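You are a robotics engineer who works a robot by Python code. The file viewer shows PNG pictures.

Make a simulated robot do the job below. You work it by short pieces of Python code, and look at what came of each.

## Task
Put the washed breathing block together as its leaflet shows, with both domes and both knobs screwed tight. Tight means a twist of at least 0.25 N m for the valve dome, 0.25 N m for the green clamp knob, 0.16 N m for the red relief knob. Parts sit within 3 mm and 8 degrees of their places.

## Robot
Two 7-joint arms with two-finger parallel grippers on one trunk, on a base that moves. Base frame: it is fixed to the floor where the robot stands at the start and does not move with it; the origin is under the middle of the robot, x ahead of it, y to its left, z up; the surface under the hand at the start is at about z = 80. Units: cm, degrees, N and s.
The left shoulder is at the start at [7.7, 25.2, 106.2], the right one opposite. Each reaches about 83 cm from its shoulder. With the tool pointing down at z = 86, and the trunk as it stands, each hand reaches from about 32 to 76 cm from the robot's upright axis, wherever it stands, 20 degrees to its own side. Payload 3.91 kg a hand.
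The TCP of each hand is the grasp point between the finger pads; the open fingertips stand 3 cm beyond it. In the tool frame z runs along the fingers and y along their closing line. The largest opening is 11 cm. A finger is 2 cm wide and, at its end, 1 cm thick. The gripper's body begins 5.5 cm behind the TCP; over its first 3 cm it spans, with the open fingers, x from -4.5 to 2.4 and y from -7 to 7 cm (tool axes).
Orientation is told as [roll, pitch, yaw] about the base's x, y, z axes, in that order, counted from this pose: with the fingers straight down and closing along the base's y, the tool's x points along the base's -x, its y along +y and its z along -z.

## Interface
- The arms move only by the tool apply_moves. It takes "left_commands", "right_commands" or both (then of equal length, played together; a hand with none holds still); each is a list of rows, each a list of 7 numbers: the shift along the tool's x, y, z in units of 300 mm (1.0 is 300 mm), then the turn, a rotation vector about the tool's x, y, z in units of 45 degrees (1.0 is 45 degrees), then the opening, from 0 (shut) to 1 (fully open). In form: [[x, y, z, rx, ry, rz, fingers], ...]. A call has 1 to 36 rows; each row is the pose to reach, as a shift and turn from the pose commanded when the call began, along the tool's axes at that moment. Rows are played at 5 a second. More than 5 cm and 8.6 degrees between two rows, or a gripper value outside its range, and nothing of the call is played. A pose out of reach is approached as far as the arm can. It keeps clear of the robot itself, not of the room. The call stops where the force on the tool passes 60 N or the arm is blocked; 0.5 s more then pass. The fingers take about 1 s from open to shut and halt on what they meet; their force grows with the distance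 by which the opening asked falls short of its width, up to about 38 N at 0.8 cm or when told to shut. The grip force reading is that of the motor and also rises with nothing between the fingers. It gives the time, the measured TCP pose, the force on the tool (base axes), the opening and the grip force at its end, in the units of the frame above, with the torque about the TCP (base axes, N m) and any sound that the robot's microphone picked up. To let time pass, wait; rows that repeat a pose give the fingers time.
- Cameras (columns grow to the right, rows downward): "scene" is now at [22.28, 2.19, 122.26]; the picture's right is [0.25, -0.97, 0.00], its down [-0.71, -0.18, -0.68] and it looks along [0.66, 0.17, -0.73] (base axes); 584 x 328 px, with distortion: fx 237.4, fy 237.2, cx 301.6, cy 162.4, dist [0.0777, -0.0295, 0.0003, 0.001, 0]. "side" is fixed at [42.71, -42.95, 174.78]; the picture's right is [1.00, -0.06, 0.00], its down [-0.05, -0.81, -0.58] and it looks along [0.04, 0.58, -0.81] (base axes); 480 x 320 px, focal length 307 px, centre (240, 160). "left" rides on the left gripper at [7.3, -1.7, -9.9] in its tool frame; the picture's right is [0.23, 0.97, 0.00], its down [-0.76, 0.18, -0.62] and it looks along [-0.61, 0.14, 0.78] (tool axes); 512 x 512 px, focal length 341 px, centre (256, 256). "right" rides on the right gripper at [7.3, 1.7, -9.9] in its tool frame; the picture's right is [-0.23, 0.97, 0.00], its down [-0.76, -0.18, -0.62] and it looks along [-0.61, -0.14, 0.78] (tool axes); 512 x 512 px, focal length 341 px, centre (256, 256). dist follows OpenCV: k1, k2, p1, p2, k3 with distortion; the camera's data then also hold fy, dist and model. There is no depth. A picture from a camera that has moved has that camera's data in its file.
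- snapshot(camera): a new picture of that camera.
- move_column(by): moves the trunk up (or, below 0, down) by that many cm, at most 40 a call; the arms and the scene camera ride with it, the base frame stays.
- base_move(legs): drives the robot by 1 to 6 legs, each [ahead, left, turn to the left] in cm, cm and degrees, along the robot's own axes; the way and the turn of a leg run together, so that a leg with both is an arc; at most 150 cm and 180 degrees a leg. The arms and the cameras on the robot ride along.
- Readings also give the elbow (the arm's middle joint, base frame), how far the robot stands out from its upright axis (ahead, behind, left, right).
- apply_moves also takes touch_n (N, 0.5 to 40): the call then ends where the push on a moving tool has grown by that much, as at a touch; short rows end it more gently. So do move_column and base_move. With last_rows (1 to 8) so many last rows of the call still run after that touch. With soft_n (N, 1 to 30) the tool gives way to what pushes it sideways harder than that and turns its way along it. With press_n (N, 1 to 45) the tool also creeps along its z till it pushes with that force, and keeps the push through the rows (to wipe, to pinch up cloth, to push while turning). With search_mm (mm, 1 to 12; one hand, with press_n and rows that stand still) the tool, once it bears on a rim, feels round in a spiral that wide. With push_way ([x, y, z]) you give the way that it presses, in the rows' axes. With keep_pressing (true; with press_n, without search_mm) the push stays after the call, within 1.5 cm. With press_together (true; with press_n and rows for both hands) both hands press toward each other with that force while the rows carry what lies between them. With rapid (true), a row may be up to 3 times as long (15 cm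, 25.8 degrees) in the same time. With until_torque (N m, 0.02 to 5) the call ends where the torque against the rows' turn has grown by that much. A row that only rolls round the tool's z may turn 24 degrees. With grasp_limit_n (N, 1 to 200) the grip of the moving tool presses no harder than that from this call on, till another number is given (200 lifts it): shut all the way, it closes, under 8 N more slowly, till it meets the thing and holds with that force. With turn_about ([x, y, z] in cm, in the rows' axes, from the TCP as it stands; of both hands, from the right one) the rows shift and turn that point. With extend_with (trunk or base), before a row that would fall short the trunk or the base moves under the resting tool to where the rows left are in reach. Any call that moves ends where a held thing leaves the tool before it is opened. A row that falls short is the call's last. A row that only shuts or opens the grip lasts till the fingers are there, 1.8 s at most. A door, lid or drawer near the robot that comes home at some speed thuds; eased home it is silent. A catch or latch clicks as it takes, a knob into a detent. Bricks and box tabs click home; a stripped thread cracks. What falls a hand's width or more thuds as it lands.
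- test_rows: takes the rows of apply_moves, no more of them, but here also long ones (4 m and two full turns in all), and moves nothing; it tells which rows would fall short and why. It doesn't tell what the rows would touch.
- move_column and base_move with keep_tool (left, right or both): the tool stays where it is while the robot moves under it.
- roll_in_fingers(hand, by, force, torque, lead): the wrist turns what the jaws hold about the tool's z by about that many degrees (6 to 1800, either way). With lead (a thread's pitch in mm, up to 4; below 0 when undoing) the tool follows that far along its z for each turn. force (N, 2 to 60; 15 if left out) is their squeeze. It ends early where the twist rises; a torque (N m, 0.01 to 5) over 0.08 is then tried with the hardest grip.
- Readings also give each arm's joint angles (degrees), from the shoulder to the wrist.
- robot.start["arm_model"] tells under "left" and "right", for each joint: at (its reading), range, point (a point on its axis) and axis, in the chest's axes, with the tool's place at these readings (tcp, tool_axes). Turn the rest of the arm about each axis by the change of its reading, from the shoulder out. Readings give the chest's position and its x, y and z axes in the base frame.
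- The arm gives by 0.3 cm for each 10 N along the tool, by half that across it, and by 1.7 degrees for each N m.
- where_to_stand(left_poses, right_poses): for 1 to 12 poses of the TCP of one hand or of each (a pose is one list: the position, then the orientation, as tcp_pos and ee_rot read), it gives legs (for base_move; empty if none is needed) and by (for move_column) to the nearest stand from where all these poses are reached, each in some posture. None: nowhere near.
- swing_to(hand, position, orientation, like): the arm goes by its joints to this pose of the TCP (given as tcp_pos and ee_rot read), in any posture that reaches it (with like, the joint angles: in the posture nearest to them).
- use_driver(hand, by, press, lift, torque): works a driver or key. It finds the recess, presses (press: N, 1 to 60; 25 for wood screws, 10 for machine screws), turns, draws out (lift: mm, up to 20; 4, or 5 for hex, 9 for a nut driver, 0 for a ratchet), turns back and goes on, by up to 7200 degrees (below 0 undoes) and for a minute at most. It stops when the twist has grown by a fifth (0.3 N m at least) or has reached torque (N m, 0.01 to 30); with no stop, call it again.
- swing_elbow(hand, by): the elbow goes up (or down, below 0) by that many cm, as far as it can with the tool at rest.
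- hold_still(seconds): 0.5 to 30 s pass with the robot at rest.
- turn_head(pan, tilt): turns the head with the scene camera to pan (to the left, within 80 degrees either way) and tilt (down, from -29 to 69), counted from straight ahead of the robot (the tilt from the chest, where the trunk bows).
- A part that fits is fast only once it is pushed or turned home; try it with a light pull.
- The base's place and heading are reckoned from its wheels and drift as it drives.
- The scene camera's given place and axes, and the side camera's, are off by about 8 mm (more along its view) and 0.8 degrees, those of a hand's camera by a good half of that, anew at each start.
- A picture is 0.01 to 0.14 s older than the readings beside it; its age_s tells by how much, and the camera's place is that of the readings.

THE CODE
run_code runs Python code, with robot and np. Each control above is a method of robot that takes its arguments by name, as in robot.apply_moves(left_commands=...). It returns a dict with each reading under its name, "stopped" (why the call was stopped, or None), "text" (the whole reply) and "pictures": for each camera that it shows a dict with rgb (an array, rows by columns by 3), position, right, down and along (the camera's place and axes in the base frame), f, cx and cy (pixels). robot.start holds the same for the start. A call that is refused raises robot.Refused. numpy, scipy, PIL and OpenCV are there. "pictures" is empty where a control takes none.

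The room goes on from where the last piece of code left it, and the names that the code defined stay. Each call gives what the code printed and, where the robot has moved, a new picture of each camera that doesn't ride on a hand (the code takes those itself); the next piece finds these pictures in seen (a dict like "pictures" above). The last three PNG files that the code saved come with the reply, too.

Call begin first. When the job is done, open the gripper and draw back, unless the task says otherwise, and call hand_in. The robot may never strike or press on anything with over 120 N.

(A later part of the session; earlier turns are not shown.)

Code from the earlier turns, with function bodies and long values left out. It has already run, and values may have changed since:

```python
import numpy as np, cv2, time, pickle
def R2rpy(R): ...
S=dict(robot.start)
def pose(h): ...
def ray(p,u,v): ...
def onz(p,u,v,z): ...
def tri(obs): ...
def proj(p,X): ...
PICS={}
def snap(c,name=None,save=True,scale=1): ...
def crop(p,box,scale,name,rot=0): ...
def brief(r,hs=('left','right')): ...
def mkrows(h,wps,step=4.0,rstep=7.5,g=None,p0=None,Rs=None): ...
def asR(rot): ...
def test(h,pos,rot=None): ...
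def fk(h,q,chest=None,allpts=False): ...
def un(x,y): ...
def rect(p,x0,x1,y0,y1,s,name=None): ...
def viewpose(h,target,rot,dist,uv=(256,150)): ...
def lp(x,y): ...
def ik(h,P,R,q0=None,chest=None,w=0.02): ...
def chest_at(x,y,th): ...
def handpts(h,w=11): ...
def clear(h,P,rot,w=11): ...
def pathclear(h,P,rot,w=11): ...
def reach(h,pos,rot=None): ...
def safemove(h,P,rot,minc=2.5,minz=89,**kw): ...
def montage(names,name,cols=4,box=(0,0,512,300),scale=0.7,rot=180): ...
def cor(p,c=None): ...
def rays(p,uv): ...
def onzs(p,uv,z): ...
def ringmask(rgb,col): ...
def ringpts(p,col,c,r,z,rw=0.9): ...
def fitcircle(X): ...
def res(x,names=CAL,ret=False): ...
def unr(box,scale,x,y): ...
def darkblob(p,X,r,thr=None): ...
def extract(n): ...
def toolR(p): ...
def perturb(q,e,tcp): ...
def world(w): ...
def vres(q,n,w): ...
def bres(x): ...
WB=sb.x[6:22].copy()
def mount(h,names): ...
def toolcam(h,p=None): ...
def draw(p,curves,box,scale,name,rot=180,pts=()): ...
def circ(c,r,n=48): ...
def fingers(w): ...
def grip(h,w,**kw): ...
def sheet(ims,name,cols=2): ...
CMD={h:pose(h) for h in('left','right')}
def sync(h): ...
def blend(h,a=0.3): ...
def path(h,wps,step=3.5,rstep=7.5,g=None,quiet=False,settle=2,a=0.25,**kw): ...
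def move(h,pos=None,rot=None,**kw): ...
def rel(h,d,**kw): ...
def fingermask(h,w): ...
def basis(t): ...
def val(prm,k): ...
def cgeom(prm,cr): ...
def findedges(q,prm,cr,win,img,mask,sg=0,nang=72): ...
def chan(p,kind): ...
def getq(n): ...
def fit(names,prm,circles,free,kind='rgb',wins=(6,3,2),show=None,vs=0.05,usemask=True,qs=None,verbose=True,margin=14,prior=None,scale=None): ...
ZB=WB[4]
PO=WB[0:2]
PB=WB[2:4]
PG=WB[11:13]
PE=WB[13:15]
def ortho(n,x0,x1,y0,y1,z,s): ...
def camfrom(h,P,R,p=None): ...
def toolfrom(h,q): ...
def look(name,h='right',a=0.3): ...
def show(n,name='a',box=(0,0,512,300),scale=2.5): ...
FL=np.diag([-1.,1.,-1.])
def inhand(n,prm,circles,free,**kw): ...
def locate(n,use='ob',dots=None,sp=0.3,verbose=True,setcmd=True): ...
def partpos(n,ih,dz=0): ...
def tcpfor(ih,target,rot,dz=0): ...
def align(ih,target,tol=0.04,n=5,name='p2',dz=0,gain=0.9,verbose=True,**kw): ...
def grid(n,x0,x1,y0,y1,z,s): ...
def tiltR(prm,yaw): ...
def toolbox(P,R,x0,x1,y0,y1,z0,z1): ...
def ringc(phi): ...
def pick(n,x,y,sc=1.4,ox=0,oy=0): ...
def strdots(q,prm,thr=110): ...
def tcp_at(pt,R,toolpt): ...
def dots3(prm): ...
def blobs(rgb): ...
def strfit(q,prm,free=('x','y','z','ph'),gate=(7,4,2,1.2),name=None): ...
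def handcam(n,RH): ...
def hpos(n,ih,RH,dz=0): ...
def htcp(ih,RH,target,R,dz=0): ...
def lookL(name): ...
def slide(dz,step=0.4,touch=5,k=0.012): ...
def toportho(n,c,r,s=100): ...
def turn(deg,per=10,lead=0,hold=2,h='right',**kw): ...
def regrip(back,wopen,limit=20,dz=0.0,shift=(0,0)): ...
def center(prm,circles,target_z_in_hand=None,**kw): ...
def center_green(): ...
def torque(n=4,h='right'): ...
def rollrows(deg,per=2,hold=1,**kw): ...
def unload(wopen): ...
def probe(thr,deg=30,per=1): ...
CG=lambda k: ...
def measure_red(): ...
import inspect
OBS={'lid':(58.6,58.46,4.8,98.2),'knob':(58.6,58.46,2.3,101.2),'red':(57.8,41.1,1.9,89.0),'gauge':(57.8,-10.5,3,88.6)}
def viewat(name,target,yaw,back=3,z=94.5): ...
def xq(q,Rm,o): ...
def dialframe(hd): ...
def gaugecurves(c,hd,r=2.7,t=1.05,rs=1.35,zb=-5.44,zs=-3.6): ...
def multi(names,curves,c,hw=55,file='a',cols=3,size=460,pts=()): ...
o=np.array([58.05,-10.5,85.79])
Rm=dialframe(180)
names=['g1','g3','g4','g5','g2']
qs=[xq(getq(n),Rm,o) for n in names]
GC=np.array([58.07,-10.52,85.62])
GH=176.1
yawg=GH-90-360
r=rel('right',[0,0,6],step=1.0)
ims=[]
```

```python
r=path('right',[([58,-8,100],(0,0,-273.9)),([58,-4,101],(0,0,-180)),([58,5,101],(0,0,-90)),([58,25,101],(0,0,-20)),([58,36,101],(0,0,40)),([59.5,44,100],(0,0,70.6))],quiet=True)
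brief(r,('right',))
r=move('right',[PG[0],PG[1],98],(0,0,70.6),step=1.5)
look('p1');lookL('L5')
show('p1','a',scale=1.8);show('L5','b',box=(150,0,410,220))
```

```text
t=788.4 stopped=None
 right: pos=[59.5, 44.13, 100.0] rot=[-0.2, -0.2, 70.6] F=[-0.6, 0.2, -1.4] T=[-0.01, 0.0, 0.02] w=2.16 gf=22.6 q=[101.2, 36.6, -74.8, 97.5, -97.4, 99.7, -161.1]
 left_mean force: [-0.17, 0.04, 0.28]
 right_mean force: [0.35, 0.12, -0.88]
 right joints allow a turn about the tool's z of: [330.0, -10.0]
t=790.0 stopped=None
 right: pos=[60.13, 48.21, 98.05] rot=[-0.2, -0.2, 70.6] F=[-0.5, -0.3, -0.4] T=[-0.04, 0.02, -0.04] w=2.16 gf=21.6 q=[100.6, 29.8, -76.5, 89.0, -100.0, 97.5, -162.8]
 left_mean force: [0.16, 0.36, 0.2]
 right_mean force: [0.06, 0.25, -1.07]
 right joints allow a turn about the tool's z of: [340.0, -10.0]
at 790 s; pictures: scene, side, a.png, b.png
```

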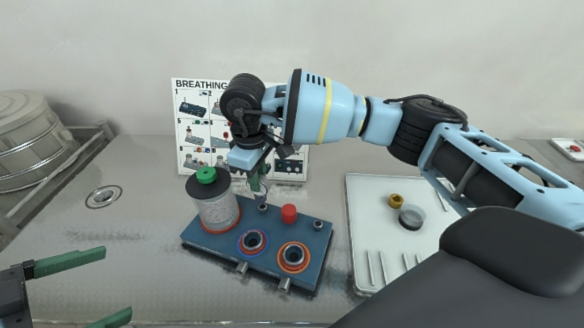

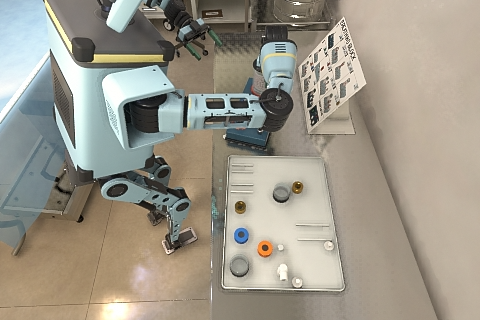

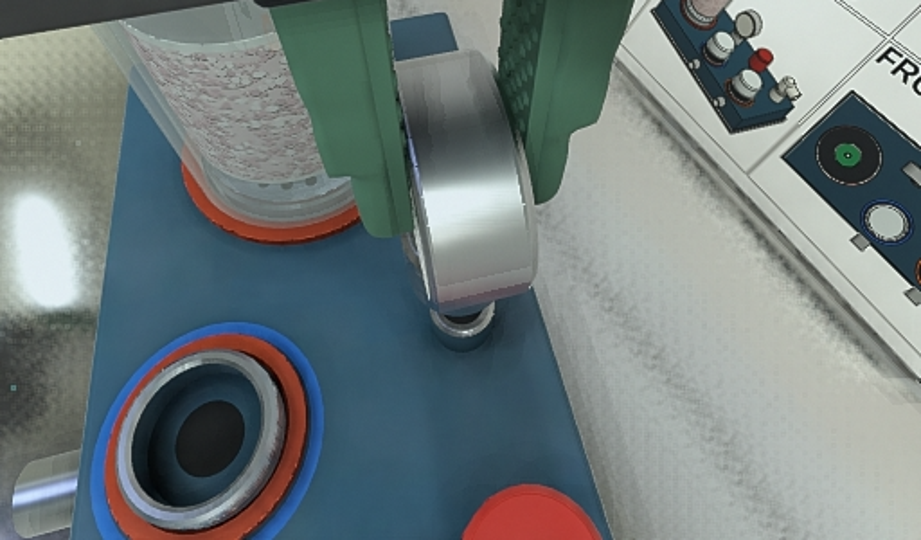

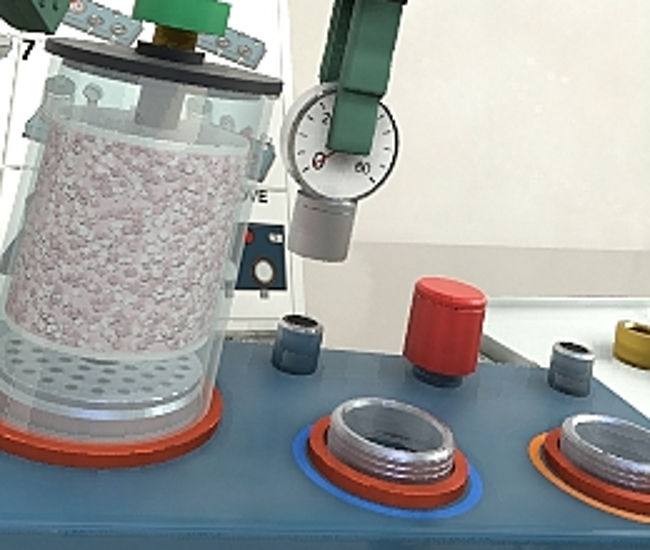

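```python
e=locate('p1',use='b')
print(PICS['p1']['P'],R2rpy(PICS['p1']['R']))
def dialinhand(n,show=None):
    p=PICS[n];q=camfrom('right',np.zeros(3),FL,p);Rm=dialframe(90);o=np.array([0,0,-2.83])
    f=fit([n],dict(x=0,y=0,z=0,tx=0,ty=0,r=2.803,tf=0.97,tb=-0.97),[('r','tf','all'),('r','tb','all')],['x','y','z'],qs=[xq(q,Rm,o)],wins=(3,2,2),show=show,vs=0.001,verbose=False)
    return o+Rm@np.array([f['x'],f['y'],f['z']])
for n in('g7','g8','g9','p1'): print(n,dialinhand(n,'a' if n=='p1' else None))
q=dict(getq('L5'),rgb=PICS['L5']['rgb']);P=PICS['p1']['P']
cs=gaugecurves(P+[0,0,-2.83],160.6,r=2.8,t=0.97,rs=1.5,zb=-5.25,zs=-3.0)+[(circ([PG[0],PG[1],86.8],1.1),(0,255,255)),(circ([PG[0],PG[1],ZB],1.1),(0,255,255))]
im=draw(q,cs,(240,60,320,200),7,'b')
```

```text
locate p1 shift [-0.16  0.02 -0.19] rot [-0.01 -0.01  0.  ] {'b': 43} [] res 0.24
[59.99 48.15 97.85] [-0.17 -0.25 70.59]
g7 [-0.12  0.11 -2.27]
g8 [ 0.12 -0.01 -2.92]
g9 [ 0.09 -0.   -2.9 ]
p1 [ 0.09 -0.02 -2.93]
at 790 s; pictures: a.png, b.png
```

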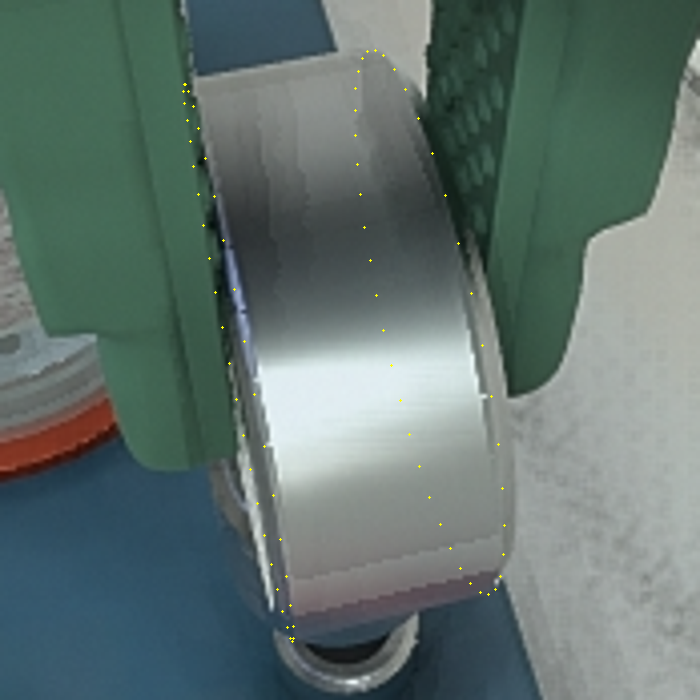

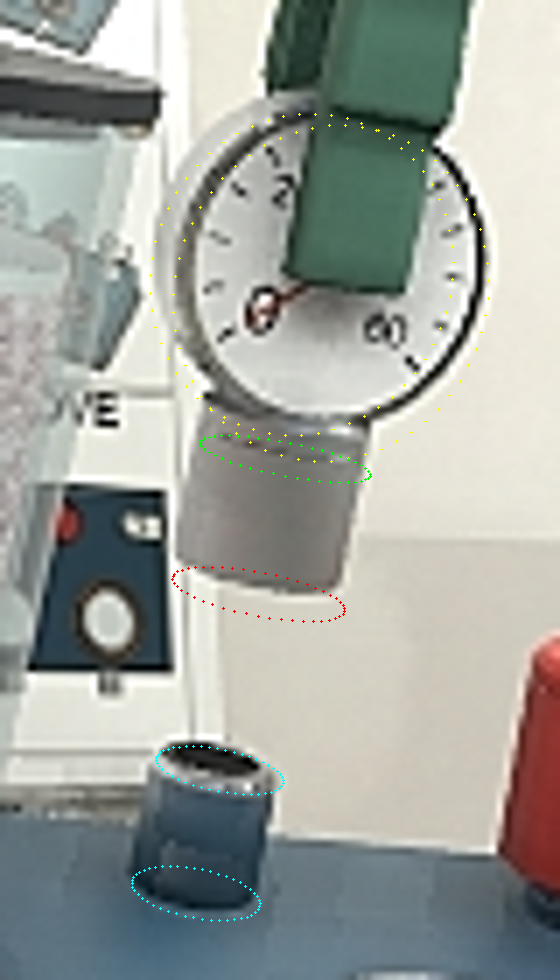

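```python
print(WB,world(WB))
p=PICS['p1'];q=dict(getq('p1'),rgb=p['rgb'])
cs=[(circ([PG[0],PG[1],86.8],0.77),(0,255,255)),(circ([PG[0],PG[1],86.7],1.1),(255,255,0)),(circ([PG[0],PG[1],ZB],1.1),(255,0,0))]
u,v=proj(q,[PG[0],PG[1],86])[0].astype(int)
i1=draw(q,cs,(u-30,v-30,u+30,v+30),11,None)
cs=[(circ([PB[0],PB[1],86.05],1.935),(0,255,255)),(circ([PB[0],PB[1],86.0],2.33),(255,255,0)),(circ([PB[0],PB[1],ZB],WB[5]),(255,0,0))]
u,v=proj(q,[PB[0],PB[1],85.5])[0].astype(int)
i2=draw(q,cs,(u-75,v-75,u+75,v+75),4.4,None);sheet([i1,i2],'a')
```

```text
[48.   39.7  51.4  49.38 84.82  3.43 58.6  58.46 86.09  2.39 10.62 60.23
 48.08 55.28 33.99 86.8 ] {'g': array([60.23, 48.08, 86.8 ]), 'e': array([55.28, 33.99, 86.8 ]), 'h0': array([60.95, 58.9 , 86.09]), 'h1': array([60.16, 56.65, 86.09]), 'h2': array([57.81, 56.21, 86.09]), 'h3': array([56.25, 58.02, 86.09]), 'h4': array([57.05, 60.27, 86.09]), 'h5': array([59.39, 60.71, 86.09])}
at 790 s; pictures: a.png
```

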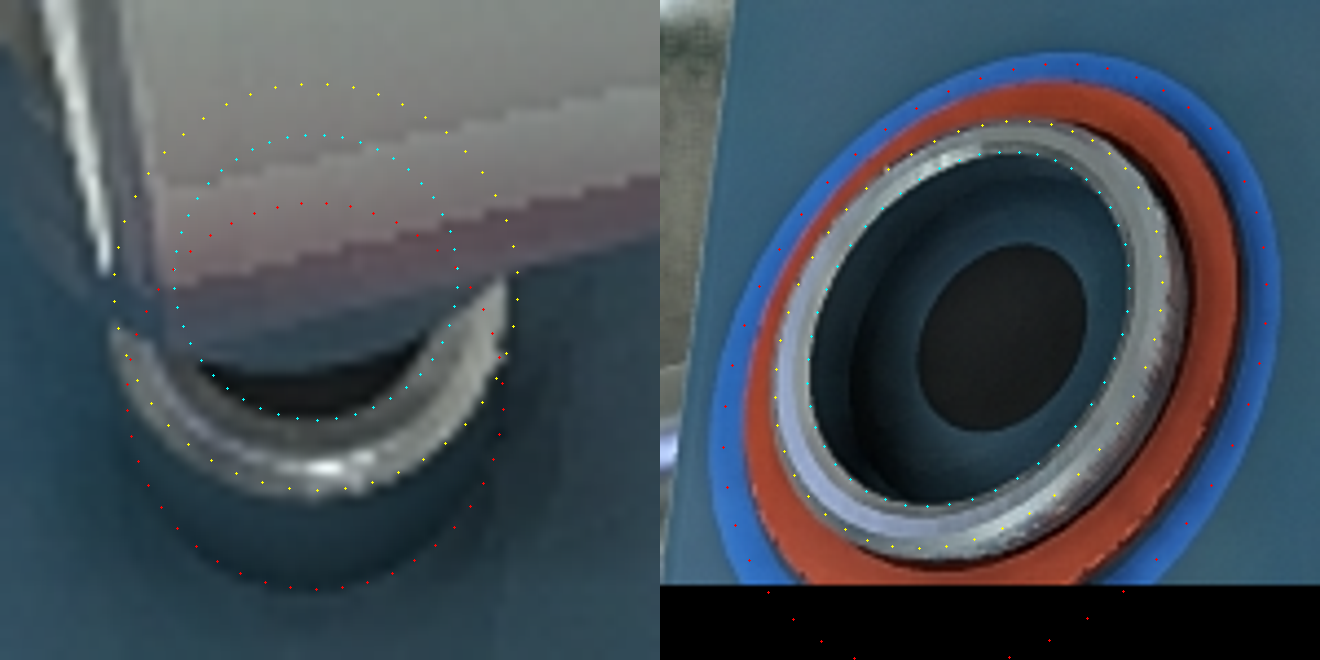

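```python
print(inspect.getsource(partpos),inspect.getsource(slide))
ihg=dict(x=0.05,y=-0.02,z=-8.03)
e=partpos('p1',ihg,0)-np.array([PG[0],PG[1],87.4]);print(e)
rel('right',-e,step=0.5,quiet=True,a=0,touch_n=4)
align(ihg,[PG[0],PG[1],87.4],use='b',n=4)
lookL('L5');P=PICS['p2']['P']
q=dict(getq('L5'),rgb=PICS['L5']['rgb'])
cs=[(circ([PG[0],PG[1],87.4],1.5),(255,0,0)),(circ([PG[0],PG[1],86.8],1.1),(0,255,255)),(circ([PG[0],PG[1],ZB],1.1),(0,255,255))]
i1=draw(q,cs,(260,55,320,135),9,None);i2=draw(q,[],(150,100,400,300),3.6,None);sheet([i1,i2],'a')
```

```text
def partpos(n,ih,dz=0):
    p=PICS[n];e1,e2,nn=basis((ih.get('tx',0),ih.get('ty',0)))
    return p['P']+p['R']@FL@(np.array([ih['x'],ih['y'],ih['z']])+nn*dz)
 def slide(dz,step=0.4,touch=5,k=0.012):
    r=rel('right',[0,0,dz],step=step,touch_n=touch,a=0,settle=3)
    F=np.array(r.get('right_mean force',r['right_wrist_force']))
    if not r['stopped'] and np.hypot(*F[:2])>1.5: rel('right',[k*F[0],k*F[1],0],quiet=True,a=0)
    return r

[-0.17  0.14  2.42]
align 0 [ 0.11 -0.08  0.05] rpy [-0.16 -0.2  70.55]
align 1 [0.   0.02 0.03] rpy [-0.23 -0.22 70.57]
at 792 s; pictures: scene, side, a.png
```

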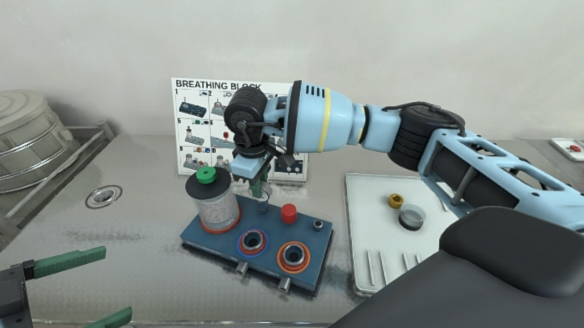

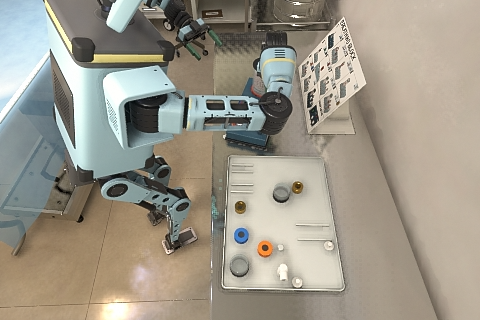

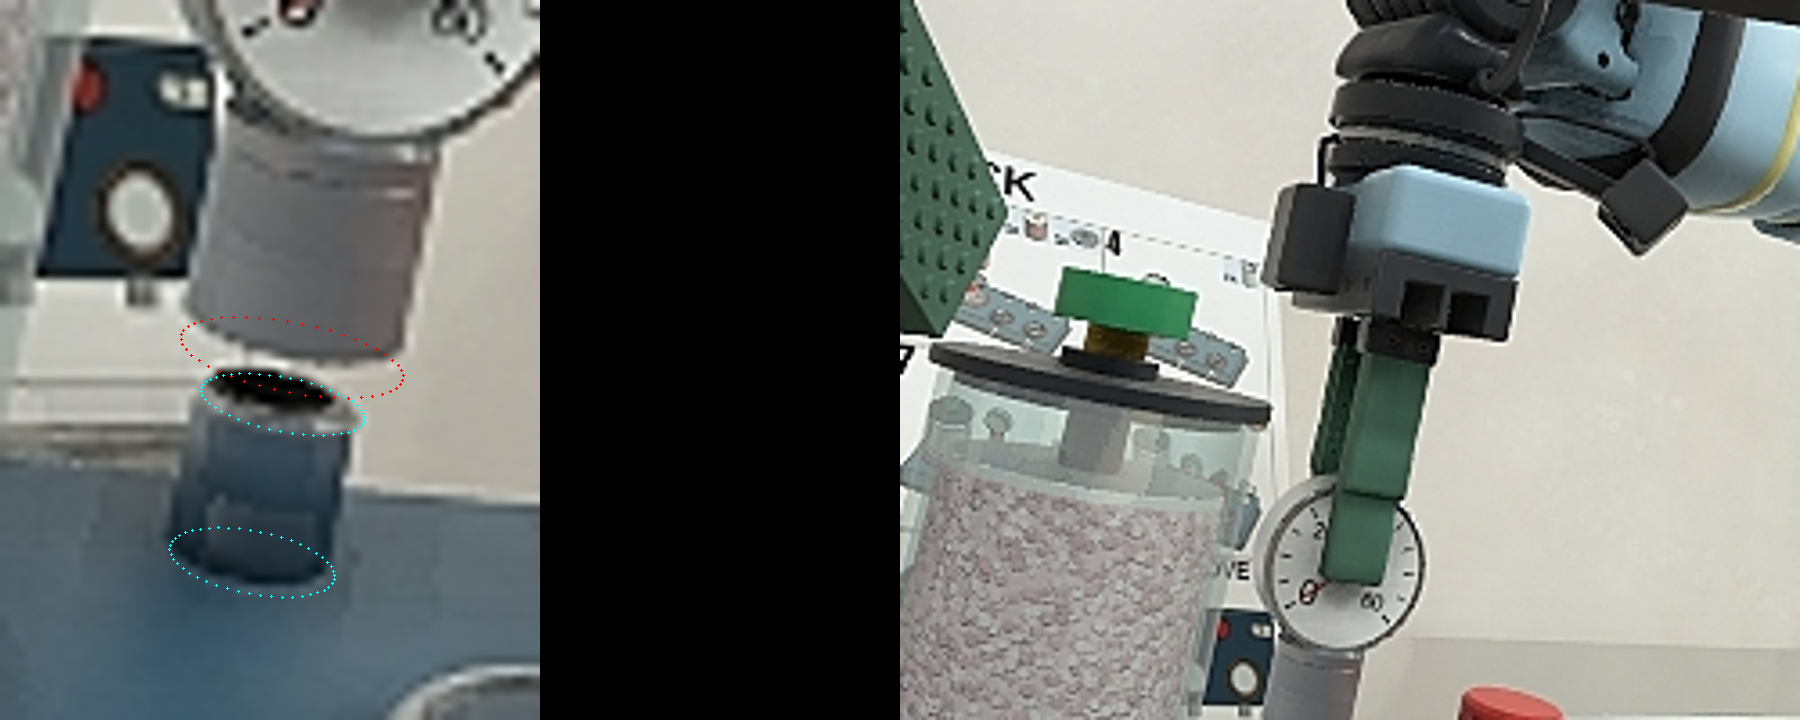

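```python
rel('right',[0.02,0.04,0],quiet=True,a=0)
z0=CMD['right'][0][2];print(z0)
r=rel('right',[0,0,-1.6],step=0.1,touch_n=4,a=0,settle=3)
print(z0-CMD['right'][0][2])
lookL('L5');show('L5','a',box=(240,50,330,150),scale=7)
```

```text
95.45987670638468
t=796.9 stopped=None
 right: pos=[60.28, 48.05, 94.09] rot=[0.0, -0.4, 70.6] F=[-0.2, 1.8, -0.1] T=[0.14, 0.05, -0.03] w=2.16 gf=21.8 q=[97.1, 30.0, -78.2, 88.3, -102.8, 93.5, -163.7]
 left_mean force: [0.06, -0.05, 0.16]
 right_mean force: [-0.84, 1.76, -0.36]
 right joints allow a turn about the tool's z of: [340.0, -10.0]
1.5999999999999943
at 797 s; pictures: scene, side, a.png
```

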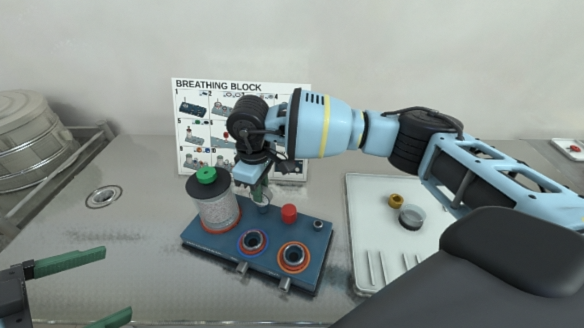

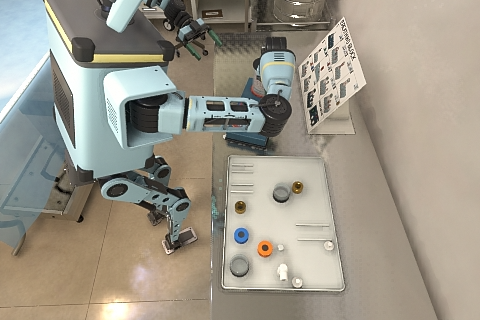

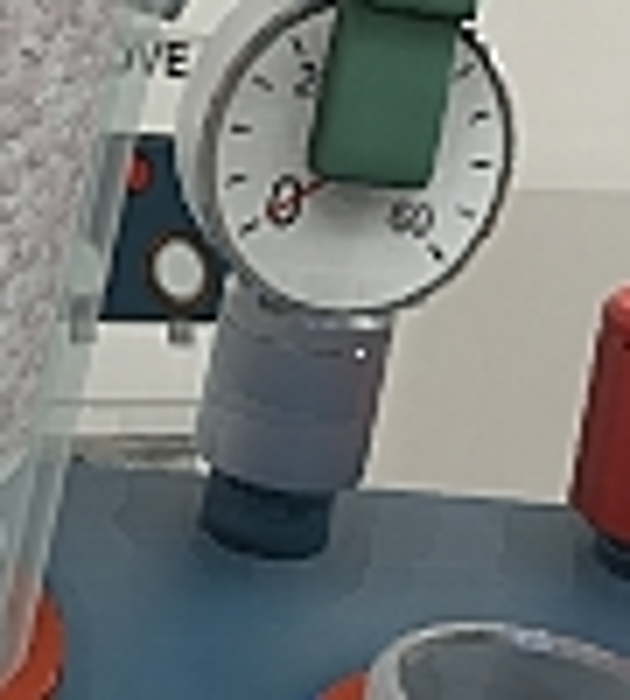

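```python
rel('right',[-0.02,0.04,0],quiet=True,a=0)
for k in range(4):
    r=slide(-0.4,step=0.1,touch=5)
    print(z0-CMD['right'][0][2])
    if r['stopped'] or r['right_mean force'][2]>3: break
lookL('L5');show('L5','a',box=(240,50,330,150),scale=7)
```

```text
t=799.2 stopped=None
 right: pos=[60.21, 48.08, 93.56] rot=[-0.2, -0.2, 70.6] F=[0.1, -0.3, -1.4] T=[0.02, 0.02, -0.01] w=2.16 gf=22.1 q=[96.9, 29.7, -78.5, 87.9, -103.1, 93.3, -163.7]
 left_mean force: [-0.22, -0.06, 0.24]
 right_mean force: [0.22, 0.38, -0.87]
 right joints allow a turn about the tool's z of: [340.0, -10.0]
2.0
t=800.8 stopped=None
 right: pos=[60.2, 48.07, 93.21] rot=[-0.2, -0.2, 70.6] F=[0.0, -0.8, -1.1] T=[-0.01, -0.03, -0.02] w=2.16 gf=21.6 q=[96.6, 29.7, -78.7, 87.8, -103.4, 93.0, -163.8]
 left_mean force: [0.29, 0.22, 0.37]
 right_mean force: [0.2, -0.31, -1.14]
 right joints allow a turn about the tool's z of: [340.0, -10.0]
2.4000000000000057
t=802.4 stopped=None
 right: pos=[60.34, 48.05, 92.83] rot=[0.0, -0.2, 70.6] F=[-1.1, 2.7, -1.7] T=[-0.03, 0.03, -0.04] w=2.16 gf=21.8 q=[96.2, 29.7, -78.8, 87.5, -103.5, 92.6, -164.0]
 left_mean force: [-0.03, 0.15, -0.34]
 right_mean force: [-1.17, 1.47, -1.36]
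 right joints allow a turn about the tool's z of: [340.0, -10.0]
 heard: snap
2.8000000000000114
t=804.6 stopped=stopped in row 5 (right hand): the force on the tool changed by as much as was asked; the commanded pose now lies on the row's line, as far along as the tool got
 right: pos=[60.34, 48.06, 92.83] rot=[0.0, -0.2, 70.6] F=[0.2, 0.2, -0.2] T=[-0.04, 0.06, 0.03] w=2.16 gf=22.2 q=[96.3, 29.6, -78.9, 87.4, -103.5, 92.7, -164.0]
 right joints allow a turn about the tool's z of: [340.0, -10.0]
 stopped in row 5 (right hand): the force on the tool changed by as much as was asked; the commanded pose now lies on the row's line, as far along as the tool got
2.629876706384678
at 805 s; pictures: scene, side, a.png
```

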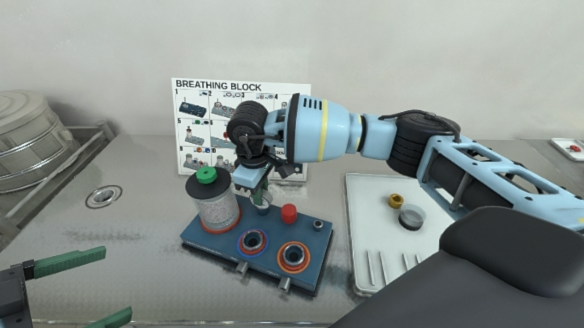

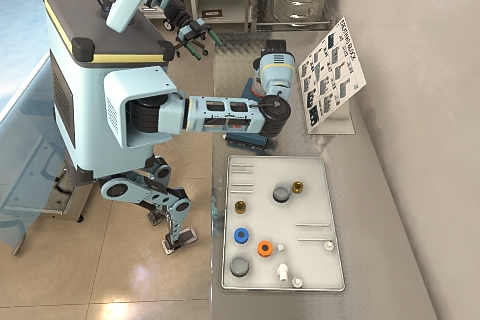

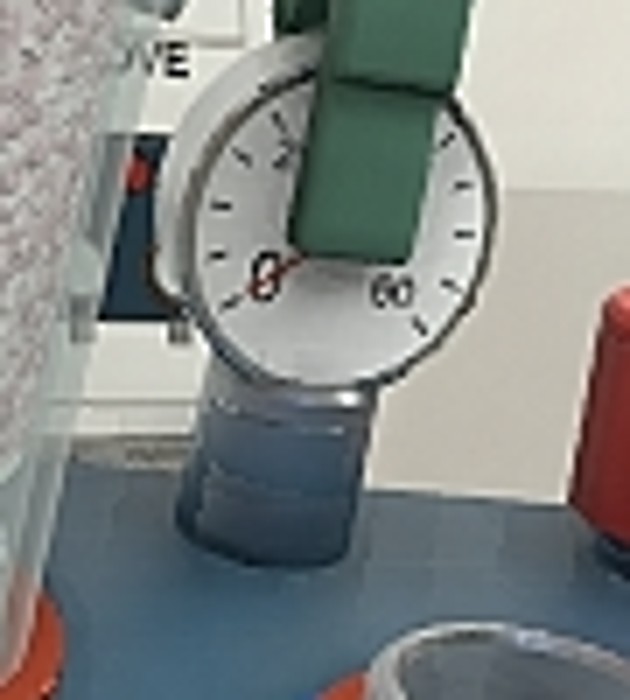

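```python
T,F=torque(1);print(F)
for k in range(3):
    r=rel('right',[0,0,0.05],quiet=True,a=0,settle=3);print(r['right_tcp_pos'],r['right_mean force'],r.get('heard'))
    if r['right_mean force'][2]<-3.5: break
```

```text
[-0.13 -0.1  -0.01]
[60.34, 48.06, 92.83] [-2.0, 0.01, -2.04] None
[60.34, 48.06, 92.83] [-0.85, 0.35, -3.02] None
[60.34, 48.06, 92.83] [-0.67, 0.32, -3.38] None
at 808 s; pictures: scene, side
```

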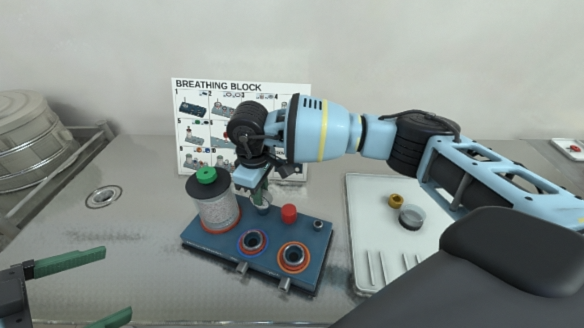

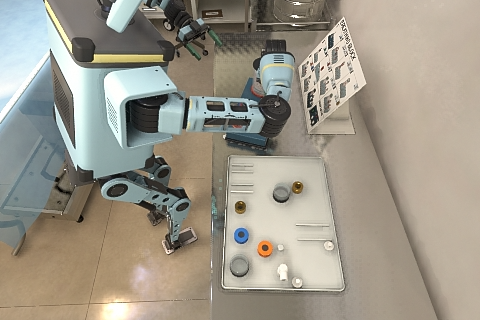

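```python
r=rel('right',[0,0,-0.25],quiet=True,a=0,settle=3,step=0.1);print(r['right_mean force'])
grip('right',4.2)
r=rel('right',[0,0,7.5],step=1.0,quiet=True)
look('p3');lookL('L5')
OBS['gauge']=(PG[0],PG[1],3.0,93.0)
show('p3','a',scale=1.6)
r=path('right',[([58,36,101],(0,0,30)),([58,25,101],(0,0,-20)),([58,0,99],(0,0,-60)),([57.5,-14,93],(0,0,-90))],quiet=True,g=1.0)
brief(r,('right',))
look('e1')
for nm,yaw in [('e2',-140),('e3',-190),('e4',-270)]:
    P,R=viewat(nm,(57.6,-19),yaw,back=2.5,z=91.5)
    ok=safemove('right',P,(0,0,yaw),minz=88)
    print(nm,ok,S['right_joint angles'])
    if not ok: break
    look(nm)
montage(['e1','e2','e3','e4'],'b',cols=2,scale=1.4)
```

```text
[-0.06, -0.31, 2.11]
t=817.8 stopped=None
 right: pos=[57.43, -14.01, 92.88] rot=[0.2, 0.0, -89.8] F=[-0.1, 0.5, 0.1] T=[0.01, -0.03, -0.04] w=10.97 gf=0.1 q=[86.2, 116.6, -89.4, 101.3, -83.0, 66.2, -76.5]
 left_mean force: [-0.15, 0.11, -0.17]
 right_mean force: [0.41, -0.13, 0.02]
 right joints allow a turn about the tool's z of: [250.0, -90.0]
e2 True [84.7, 112.9, -90.0, 90.8, -79.0, 65.2, -34.0]
e3 True [83.7, 112.0, -90.6, 86.3, -77.0, 64.3, 11.9]
e4 True [78.4, 115.5, -90.5, 87.1, -72.6, 60.6, 87.2]
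at 824 s; pictures: scene, side, a.png, b.png
```

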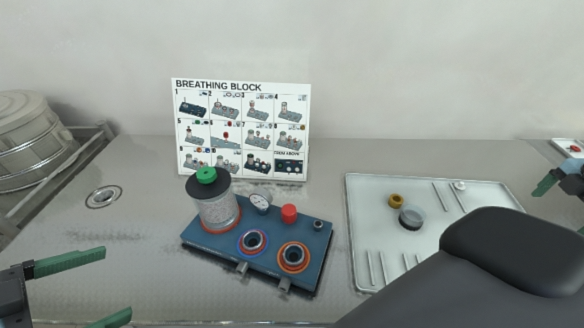

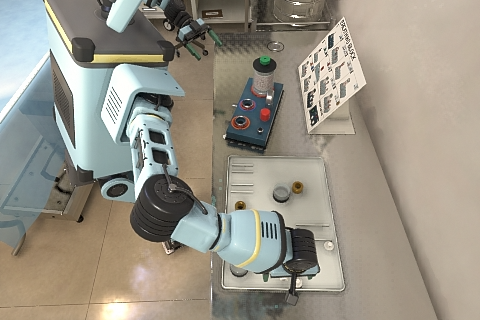

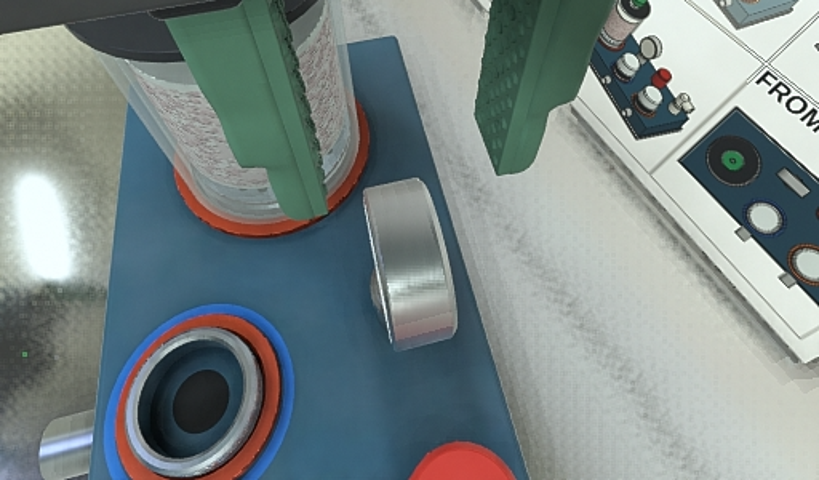

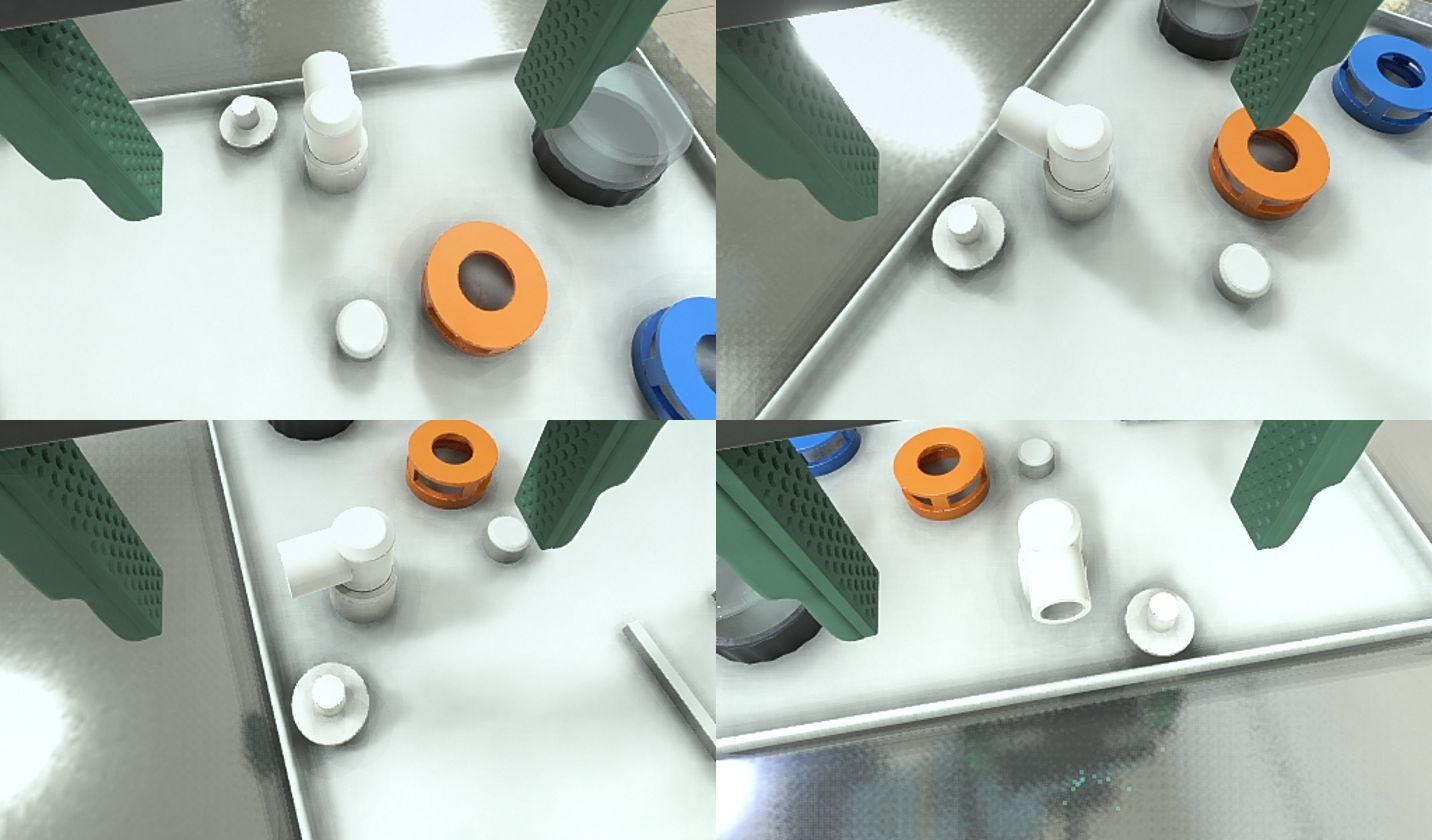

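```python
def elbowcurves(c,hd,rs=1.48,zs=2.2,rb=1.25,zt=5.3,ro=1.1,zo=4.2,L=3.6):
    c=np.array(c,float);Rm=dialframe(hd);a=np.linspace(0,2*np.pi,40);out=[]
    out.append((circ(c,rs),(255,0,0)));out.append((circ(c+[0,0,zs],rs),(0,200,0)));out.append((circ(c+[0,0,zt],rb),(0,0,255)))
    out.append((c+[0,0,zo]+np.c_[ro*np.cos(a),ro*np.sin(a),0*a+L]@Rm.T,(255,0,255)))
    return out
Xo,er=tri([pick('e4',1061,608,ox=716,oy=420),pick('g5',1101,791,ox=716,oy=420)]);print(Xo,er)
Xt,er=tri([pick('e1',333,107),pick('e2',1080,124,ox=716),pick('e3',361,528,oy=420),pick('e4',1050,518,ox=716,oy=420)]);print(Xt,er)
multi(['e1','e2','e3','e4','g4','g5'],elbowcurves((Xt[0],Xt[1],80.38),-90),(Xt[0],Xt[1]-0.8,83.6),hw=60)
```

```text
[ 57.34 -21.1   84.52] [0.01, 0.01]
[ 57.52 -18.05  85.91] [0.07, 0.08, 0.03, 0.09]
at 824 s; pictures: a.png
```

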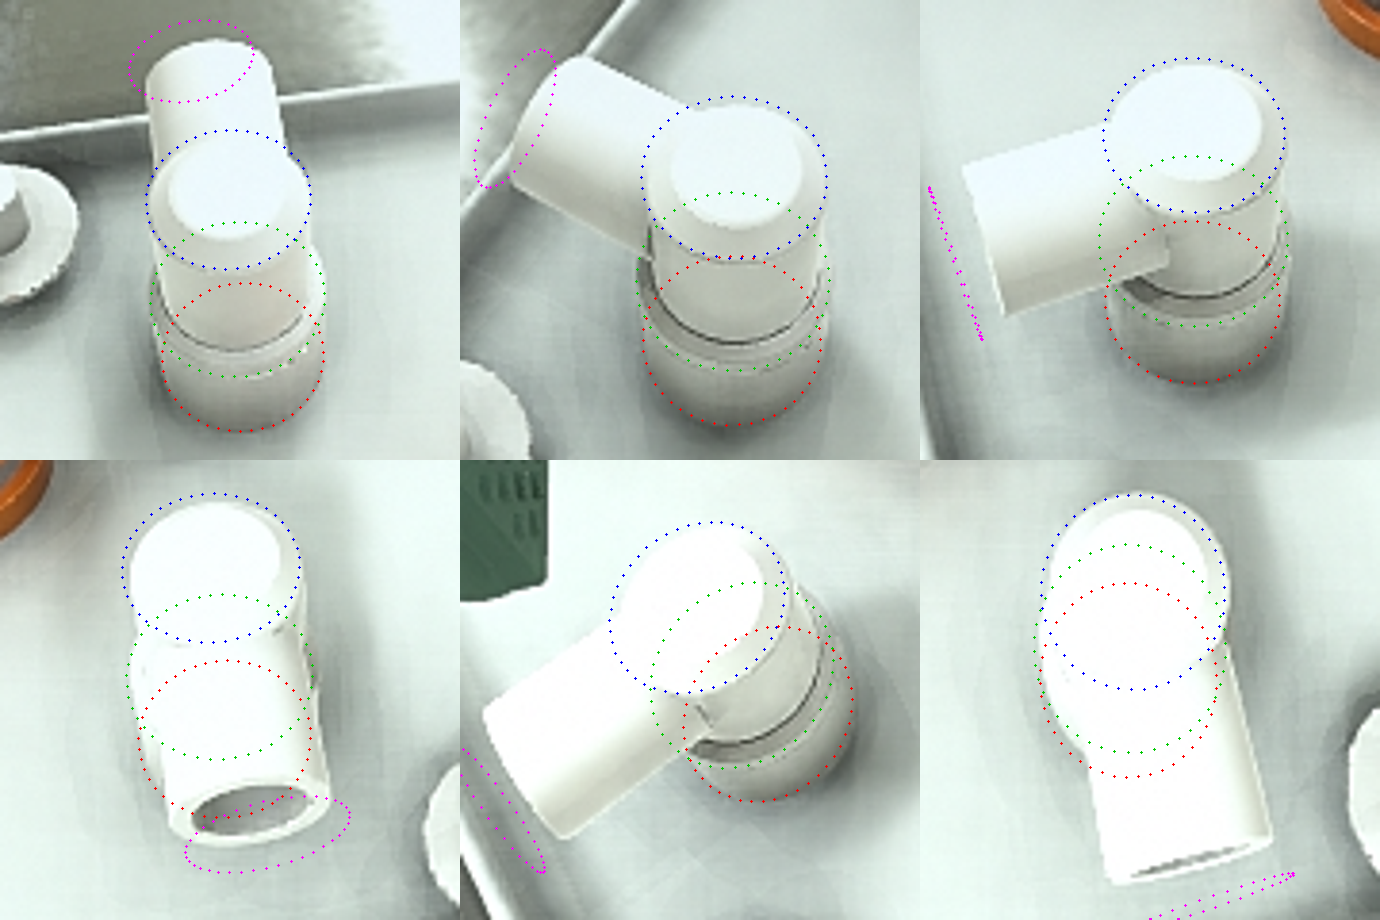

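```python
EL=[('rs',0,'near',1,'gray'),('rb','zt','far',-1,'gray')]
el=fit(['e1','e2','e3'],dict(x=57.52,y=-18.05,z=80.38,rs=1.48,rb=1.22,zt=5.25),[('rs',0,'near',1,'gray')],['x','y','rs'],wins=(3,2,2),vs=0.03)
EH=-93.6
r=path('right',[([57.52,-18.05,92],(0,0,EH))],g=4.6/11,quiet=True)
r=move('right',[57.52,-18.05,86.3],step=0.6,touch_n=3)
look('e5')
multi(['e5'],elbowcurves((57.52,-18.05,80.38),EH,rb=1.22,zt=5.25,L=3.06,zo=4.14),(57.52,-18.05,83.6),hw=90,cols=1,size=800)
```

```text
{'x': 57.568, 'y': -18.02, 'z': 80.38, 'rs': 1.539, 'rb': 1.22, 'zt': 5.25} n [28, 14, 17] medres px 0.33 maxoff 0.02
t=832.5 stopped=None
 right: pos=[57.49, -18.01, 86.48] rot=[0.1, 0.0, -93.7] F=[0.1, -0.7, 0.3] T=[-0.03, -0.04, -0.01] w=4.57 gf=0.0 q=[88.2, 112.2, -101.1, 91.0, -80.3, 57.1, -80.9]
 left_mean force: [-0.54, 0.24, 0.31]
 right_mean force: [0.2, -0.36, 0.18]
 right joints allow a turn about the tool's z of: [250.0, -90.0]
at 833 s; pictures: scene, side, a.png
```

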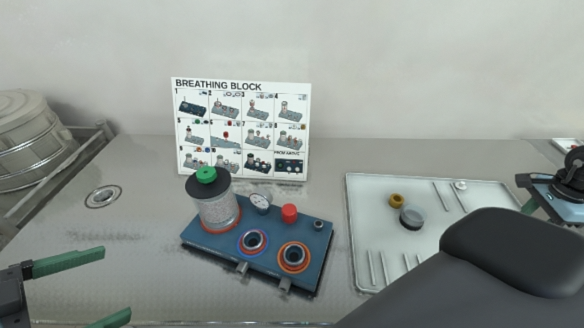

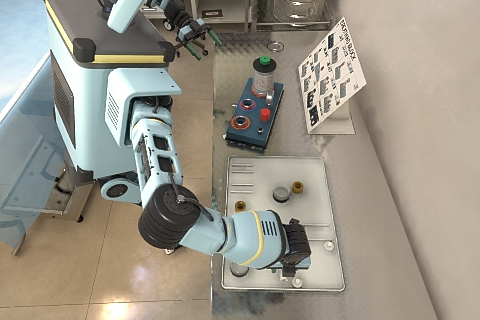

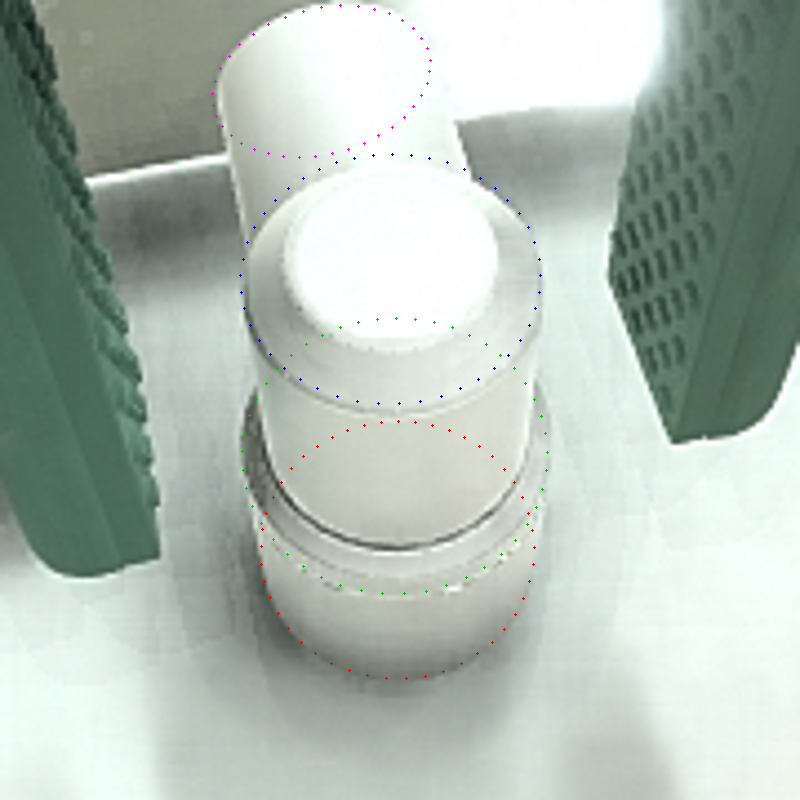

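```python
print(CMD['right'][0])
r=grip('right',0,grasp_limit_n=12);brief(r,('right',))
look('e6')
r=grip('right',0,grasp_limit_n=22)
r=rel('right',[0,0,5],step=0.8)
look('e7')
ims=[]
zb=80.38-PICS['e6']['P'][2];print(zb)
for n in('e6','e7'):
    p=PICS[n];q=dict(camfrom('right',np.zeros(3),FL,p),rgb=p['rgb'])
    ims.append(draw(q,elbowcurves((0,0,zb),0,rb=1.22,zt=5.15,L=3.06,zo=4.14),(160,70,340,250),3.9,None))
sheet(ims,'a',2)
```

```text
[ 57.53 -18.03  86.37]
t=834.7 stopped=None
 right: pos=[57.5, -18.01, 86.48] rot=[0.1, 0.0, -93.7] F=[-0.1, -0.3, -0.4] T=[-0.03, -0.01, 0.01] w=2.38 gf=10.8 q=[88.2, 112.2, -101.1, 91.0, -80.3, 57.1, -80.9]
 left_mean force: [-0.18, 0.17, 0.08]
 right_mean force: [-0.05, -0.05, -0.24]
 right joints allow a turn about the tool's z of: [250.0, -90.0]
t=837.1 stopped=None
 right: pos=[57.49, -18.0, 91.34] rot=[0.0, 0.0, -93.7] F=[-0.1, 0.8, -0.3] T=[-0.01, 0.01, 0.01] w=2.36 gf=22.2 q=[89.5, 115.9, -94.7, 93.5, -81.3, 65.1, -80.6]
 left_mean force: [-0.02, 0.3, 0.18]
 right_mean force: [0.0, 0.55, 0.27]
 right joints allow a turn about the tool's z of: [250.0, -90.0]
-6.014193405435975
at 837 s; pictures: scene, side, a.png
```

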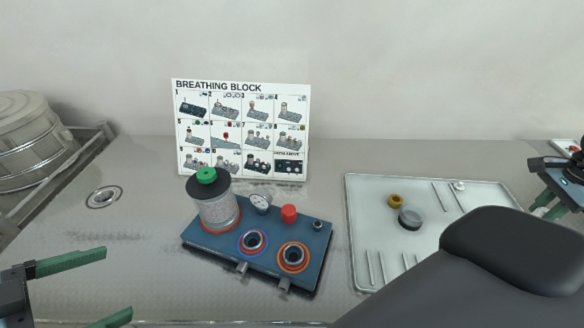

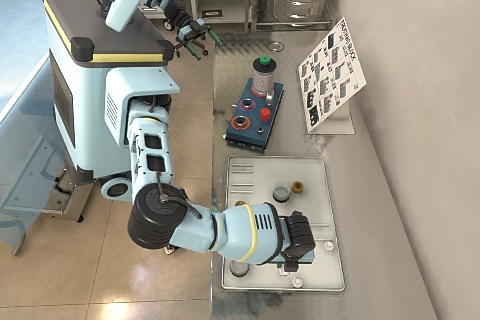

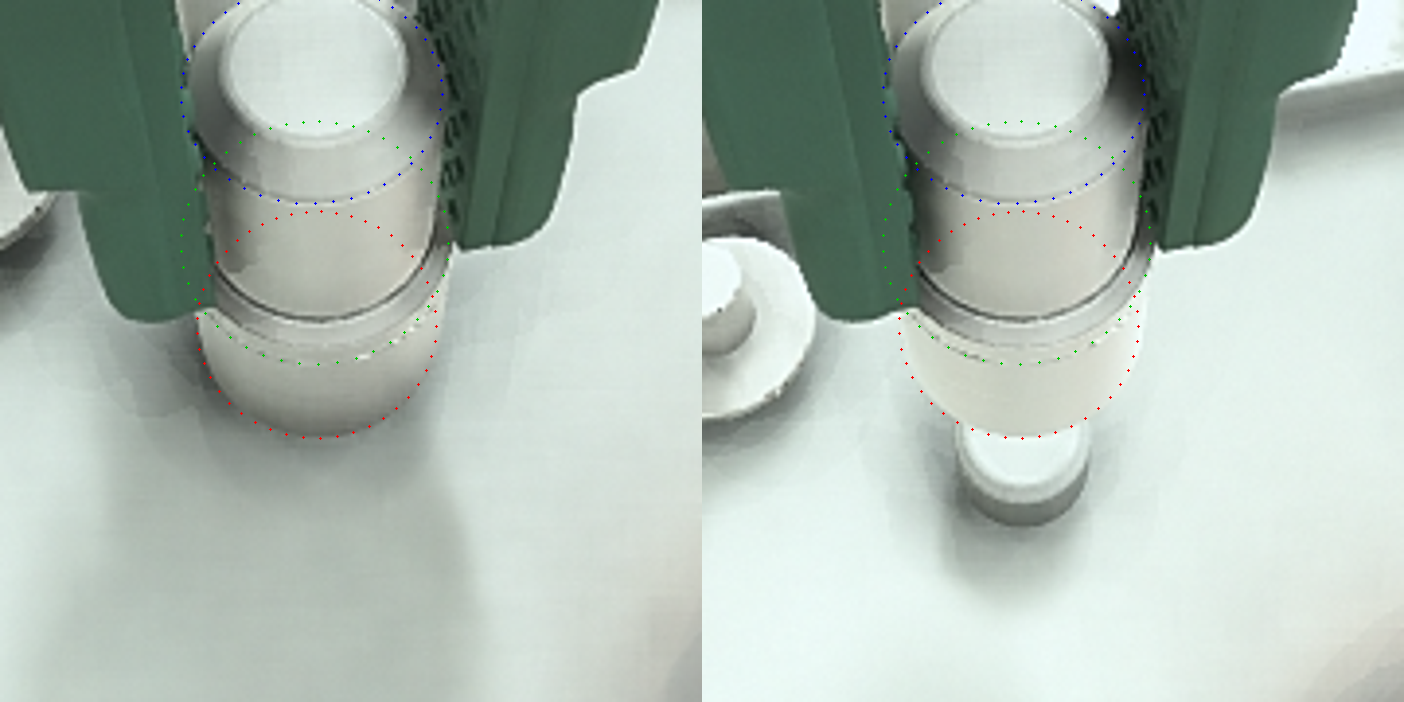

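```python
print(clear('right',[PE[0],PE[1],90.8],(0,0,-109.4),2.4))
r=path('right',[([58,-10,97],(0,0,-100)),([58,10,98],(0,0,-109.4)),([57,26,97],None),([PE[0],PE[1],96],None)],quiet=True)
r=move('right',[PE[0],PE[1],95.2],step=0.5)
look('p1');lookL('L5')
q=dict(getq('p1'),rgb=PICS['p1']['rgb'])
cs=[(circ([PE[0],PE[1],86.8],0.77),(0,255,255)),(circ([PE[0],PE[1],86.7],1.1),(255,255,0)),(circ([PE[0],PE[1],ZB],1.1),(255,0,0))]
cs+=[(circ([PO[0],PO[1],86.05],1.935),(0,255,255)),(circ([PO[0],PO[1],86.0],2.33),(255,255,0)),(circ([PO[0],PO[1],ZB],WB[5]),(255,0,0))]
draw(q,cs,(0,0,512,300),2.8,'a');show('L5','b',box=(130,30,260,180),scale=5)
```

```text
('red', 4.8, 87.8)
t=842.0 stopped=None
 right: pos=[55.18, 33.99, 95.16] rot=[-0.2, 0.0, -109.3] F=[1.1, 0.3, 0.3] T=[0.02, 0.01, -0.01] w=2.36 gf=21.7 q=[91.3, 54.4, -73.0, 118.8, -100.1, 95.7, 21.9]
 left_mean force: [0.42, -0.66, -0.24]
 right_mean force: [0.08, -0.08, -0.68]
 right joints allow a turn about the tool's z of: [150.0, -190.0]
at 842 s; pictures: scene, side, a.png, b.png
```

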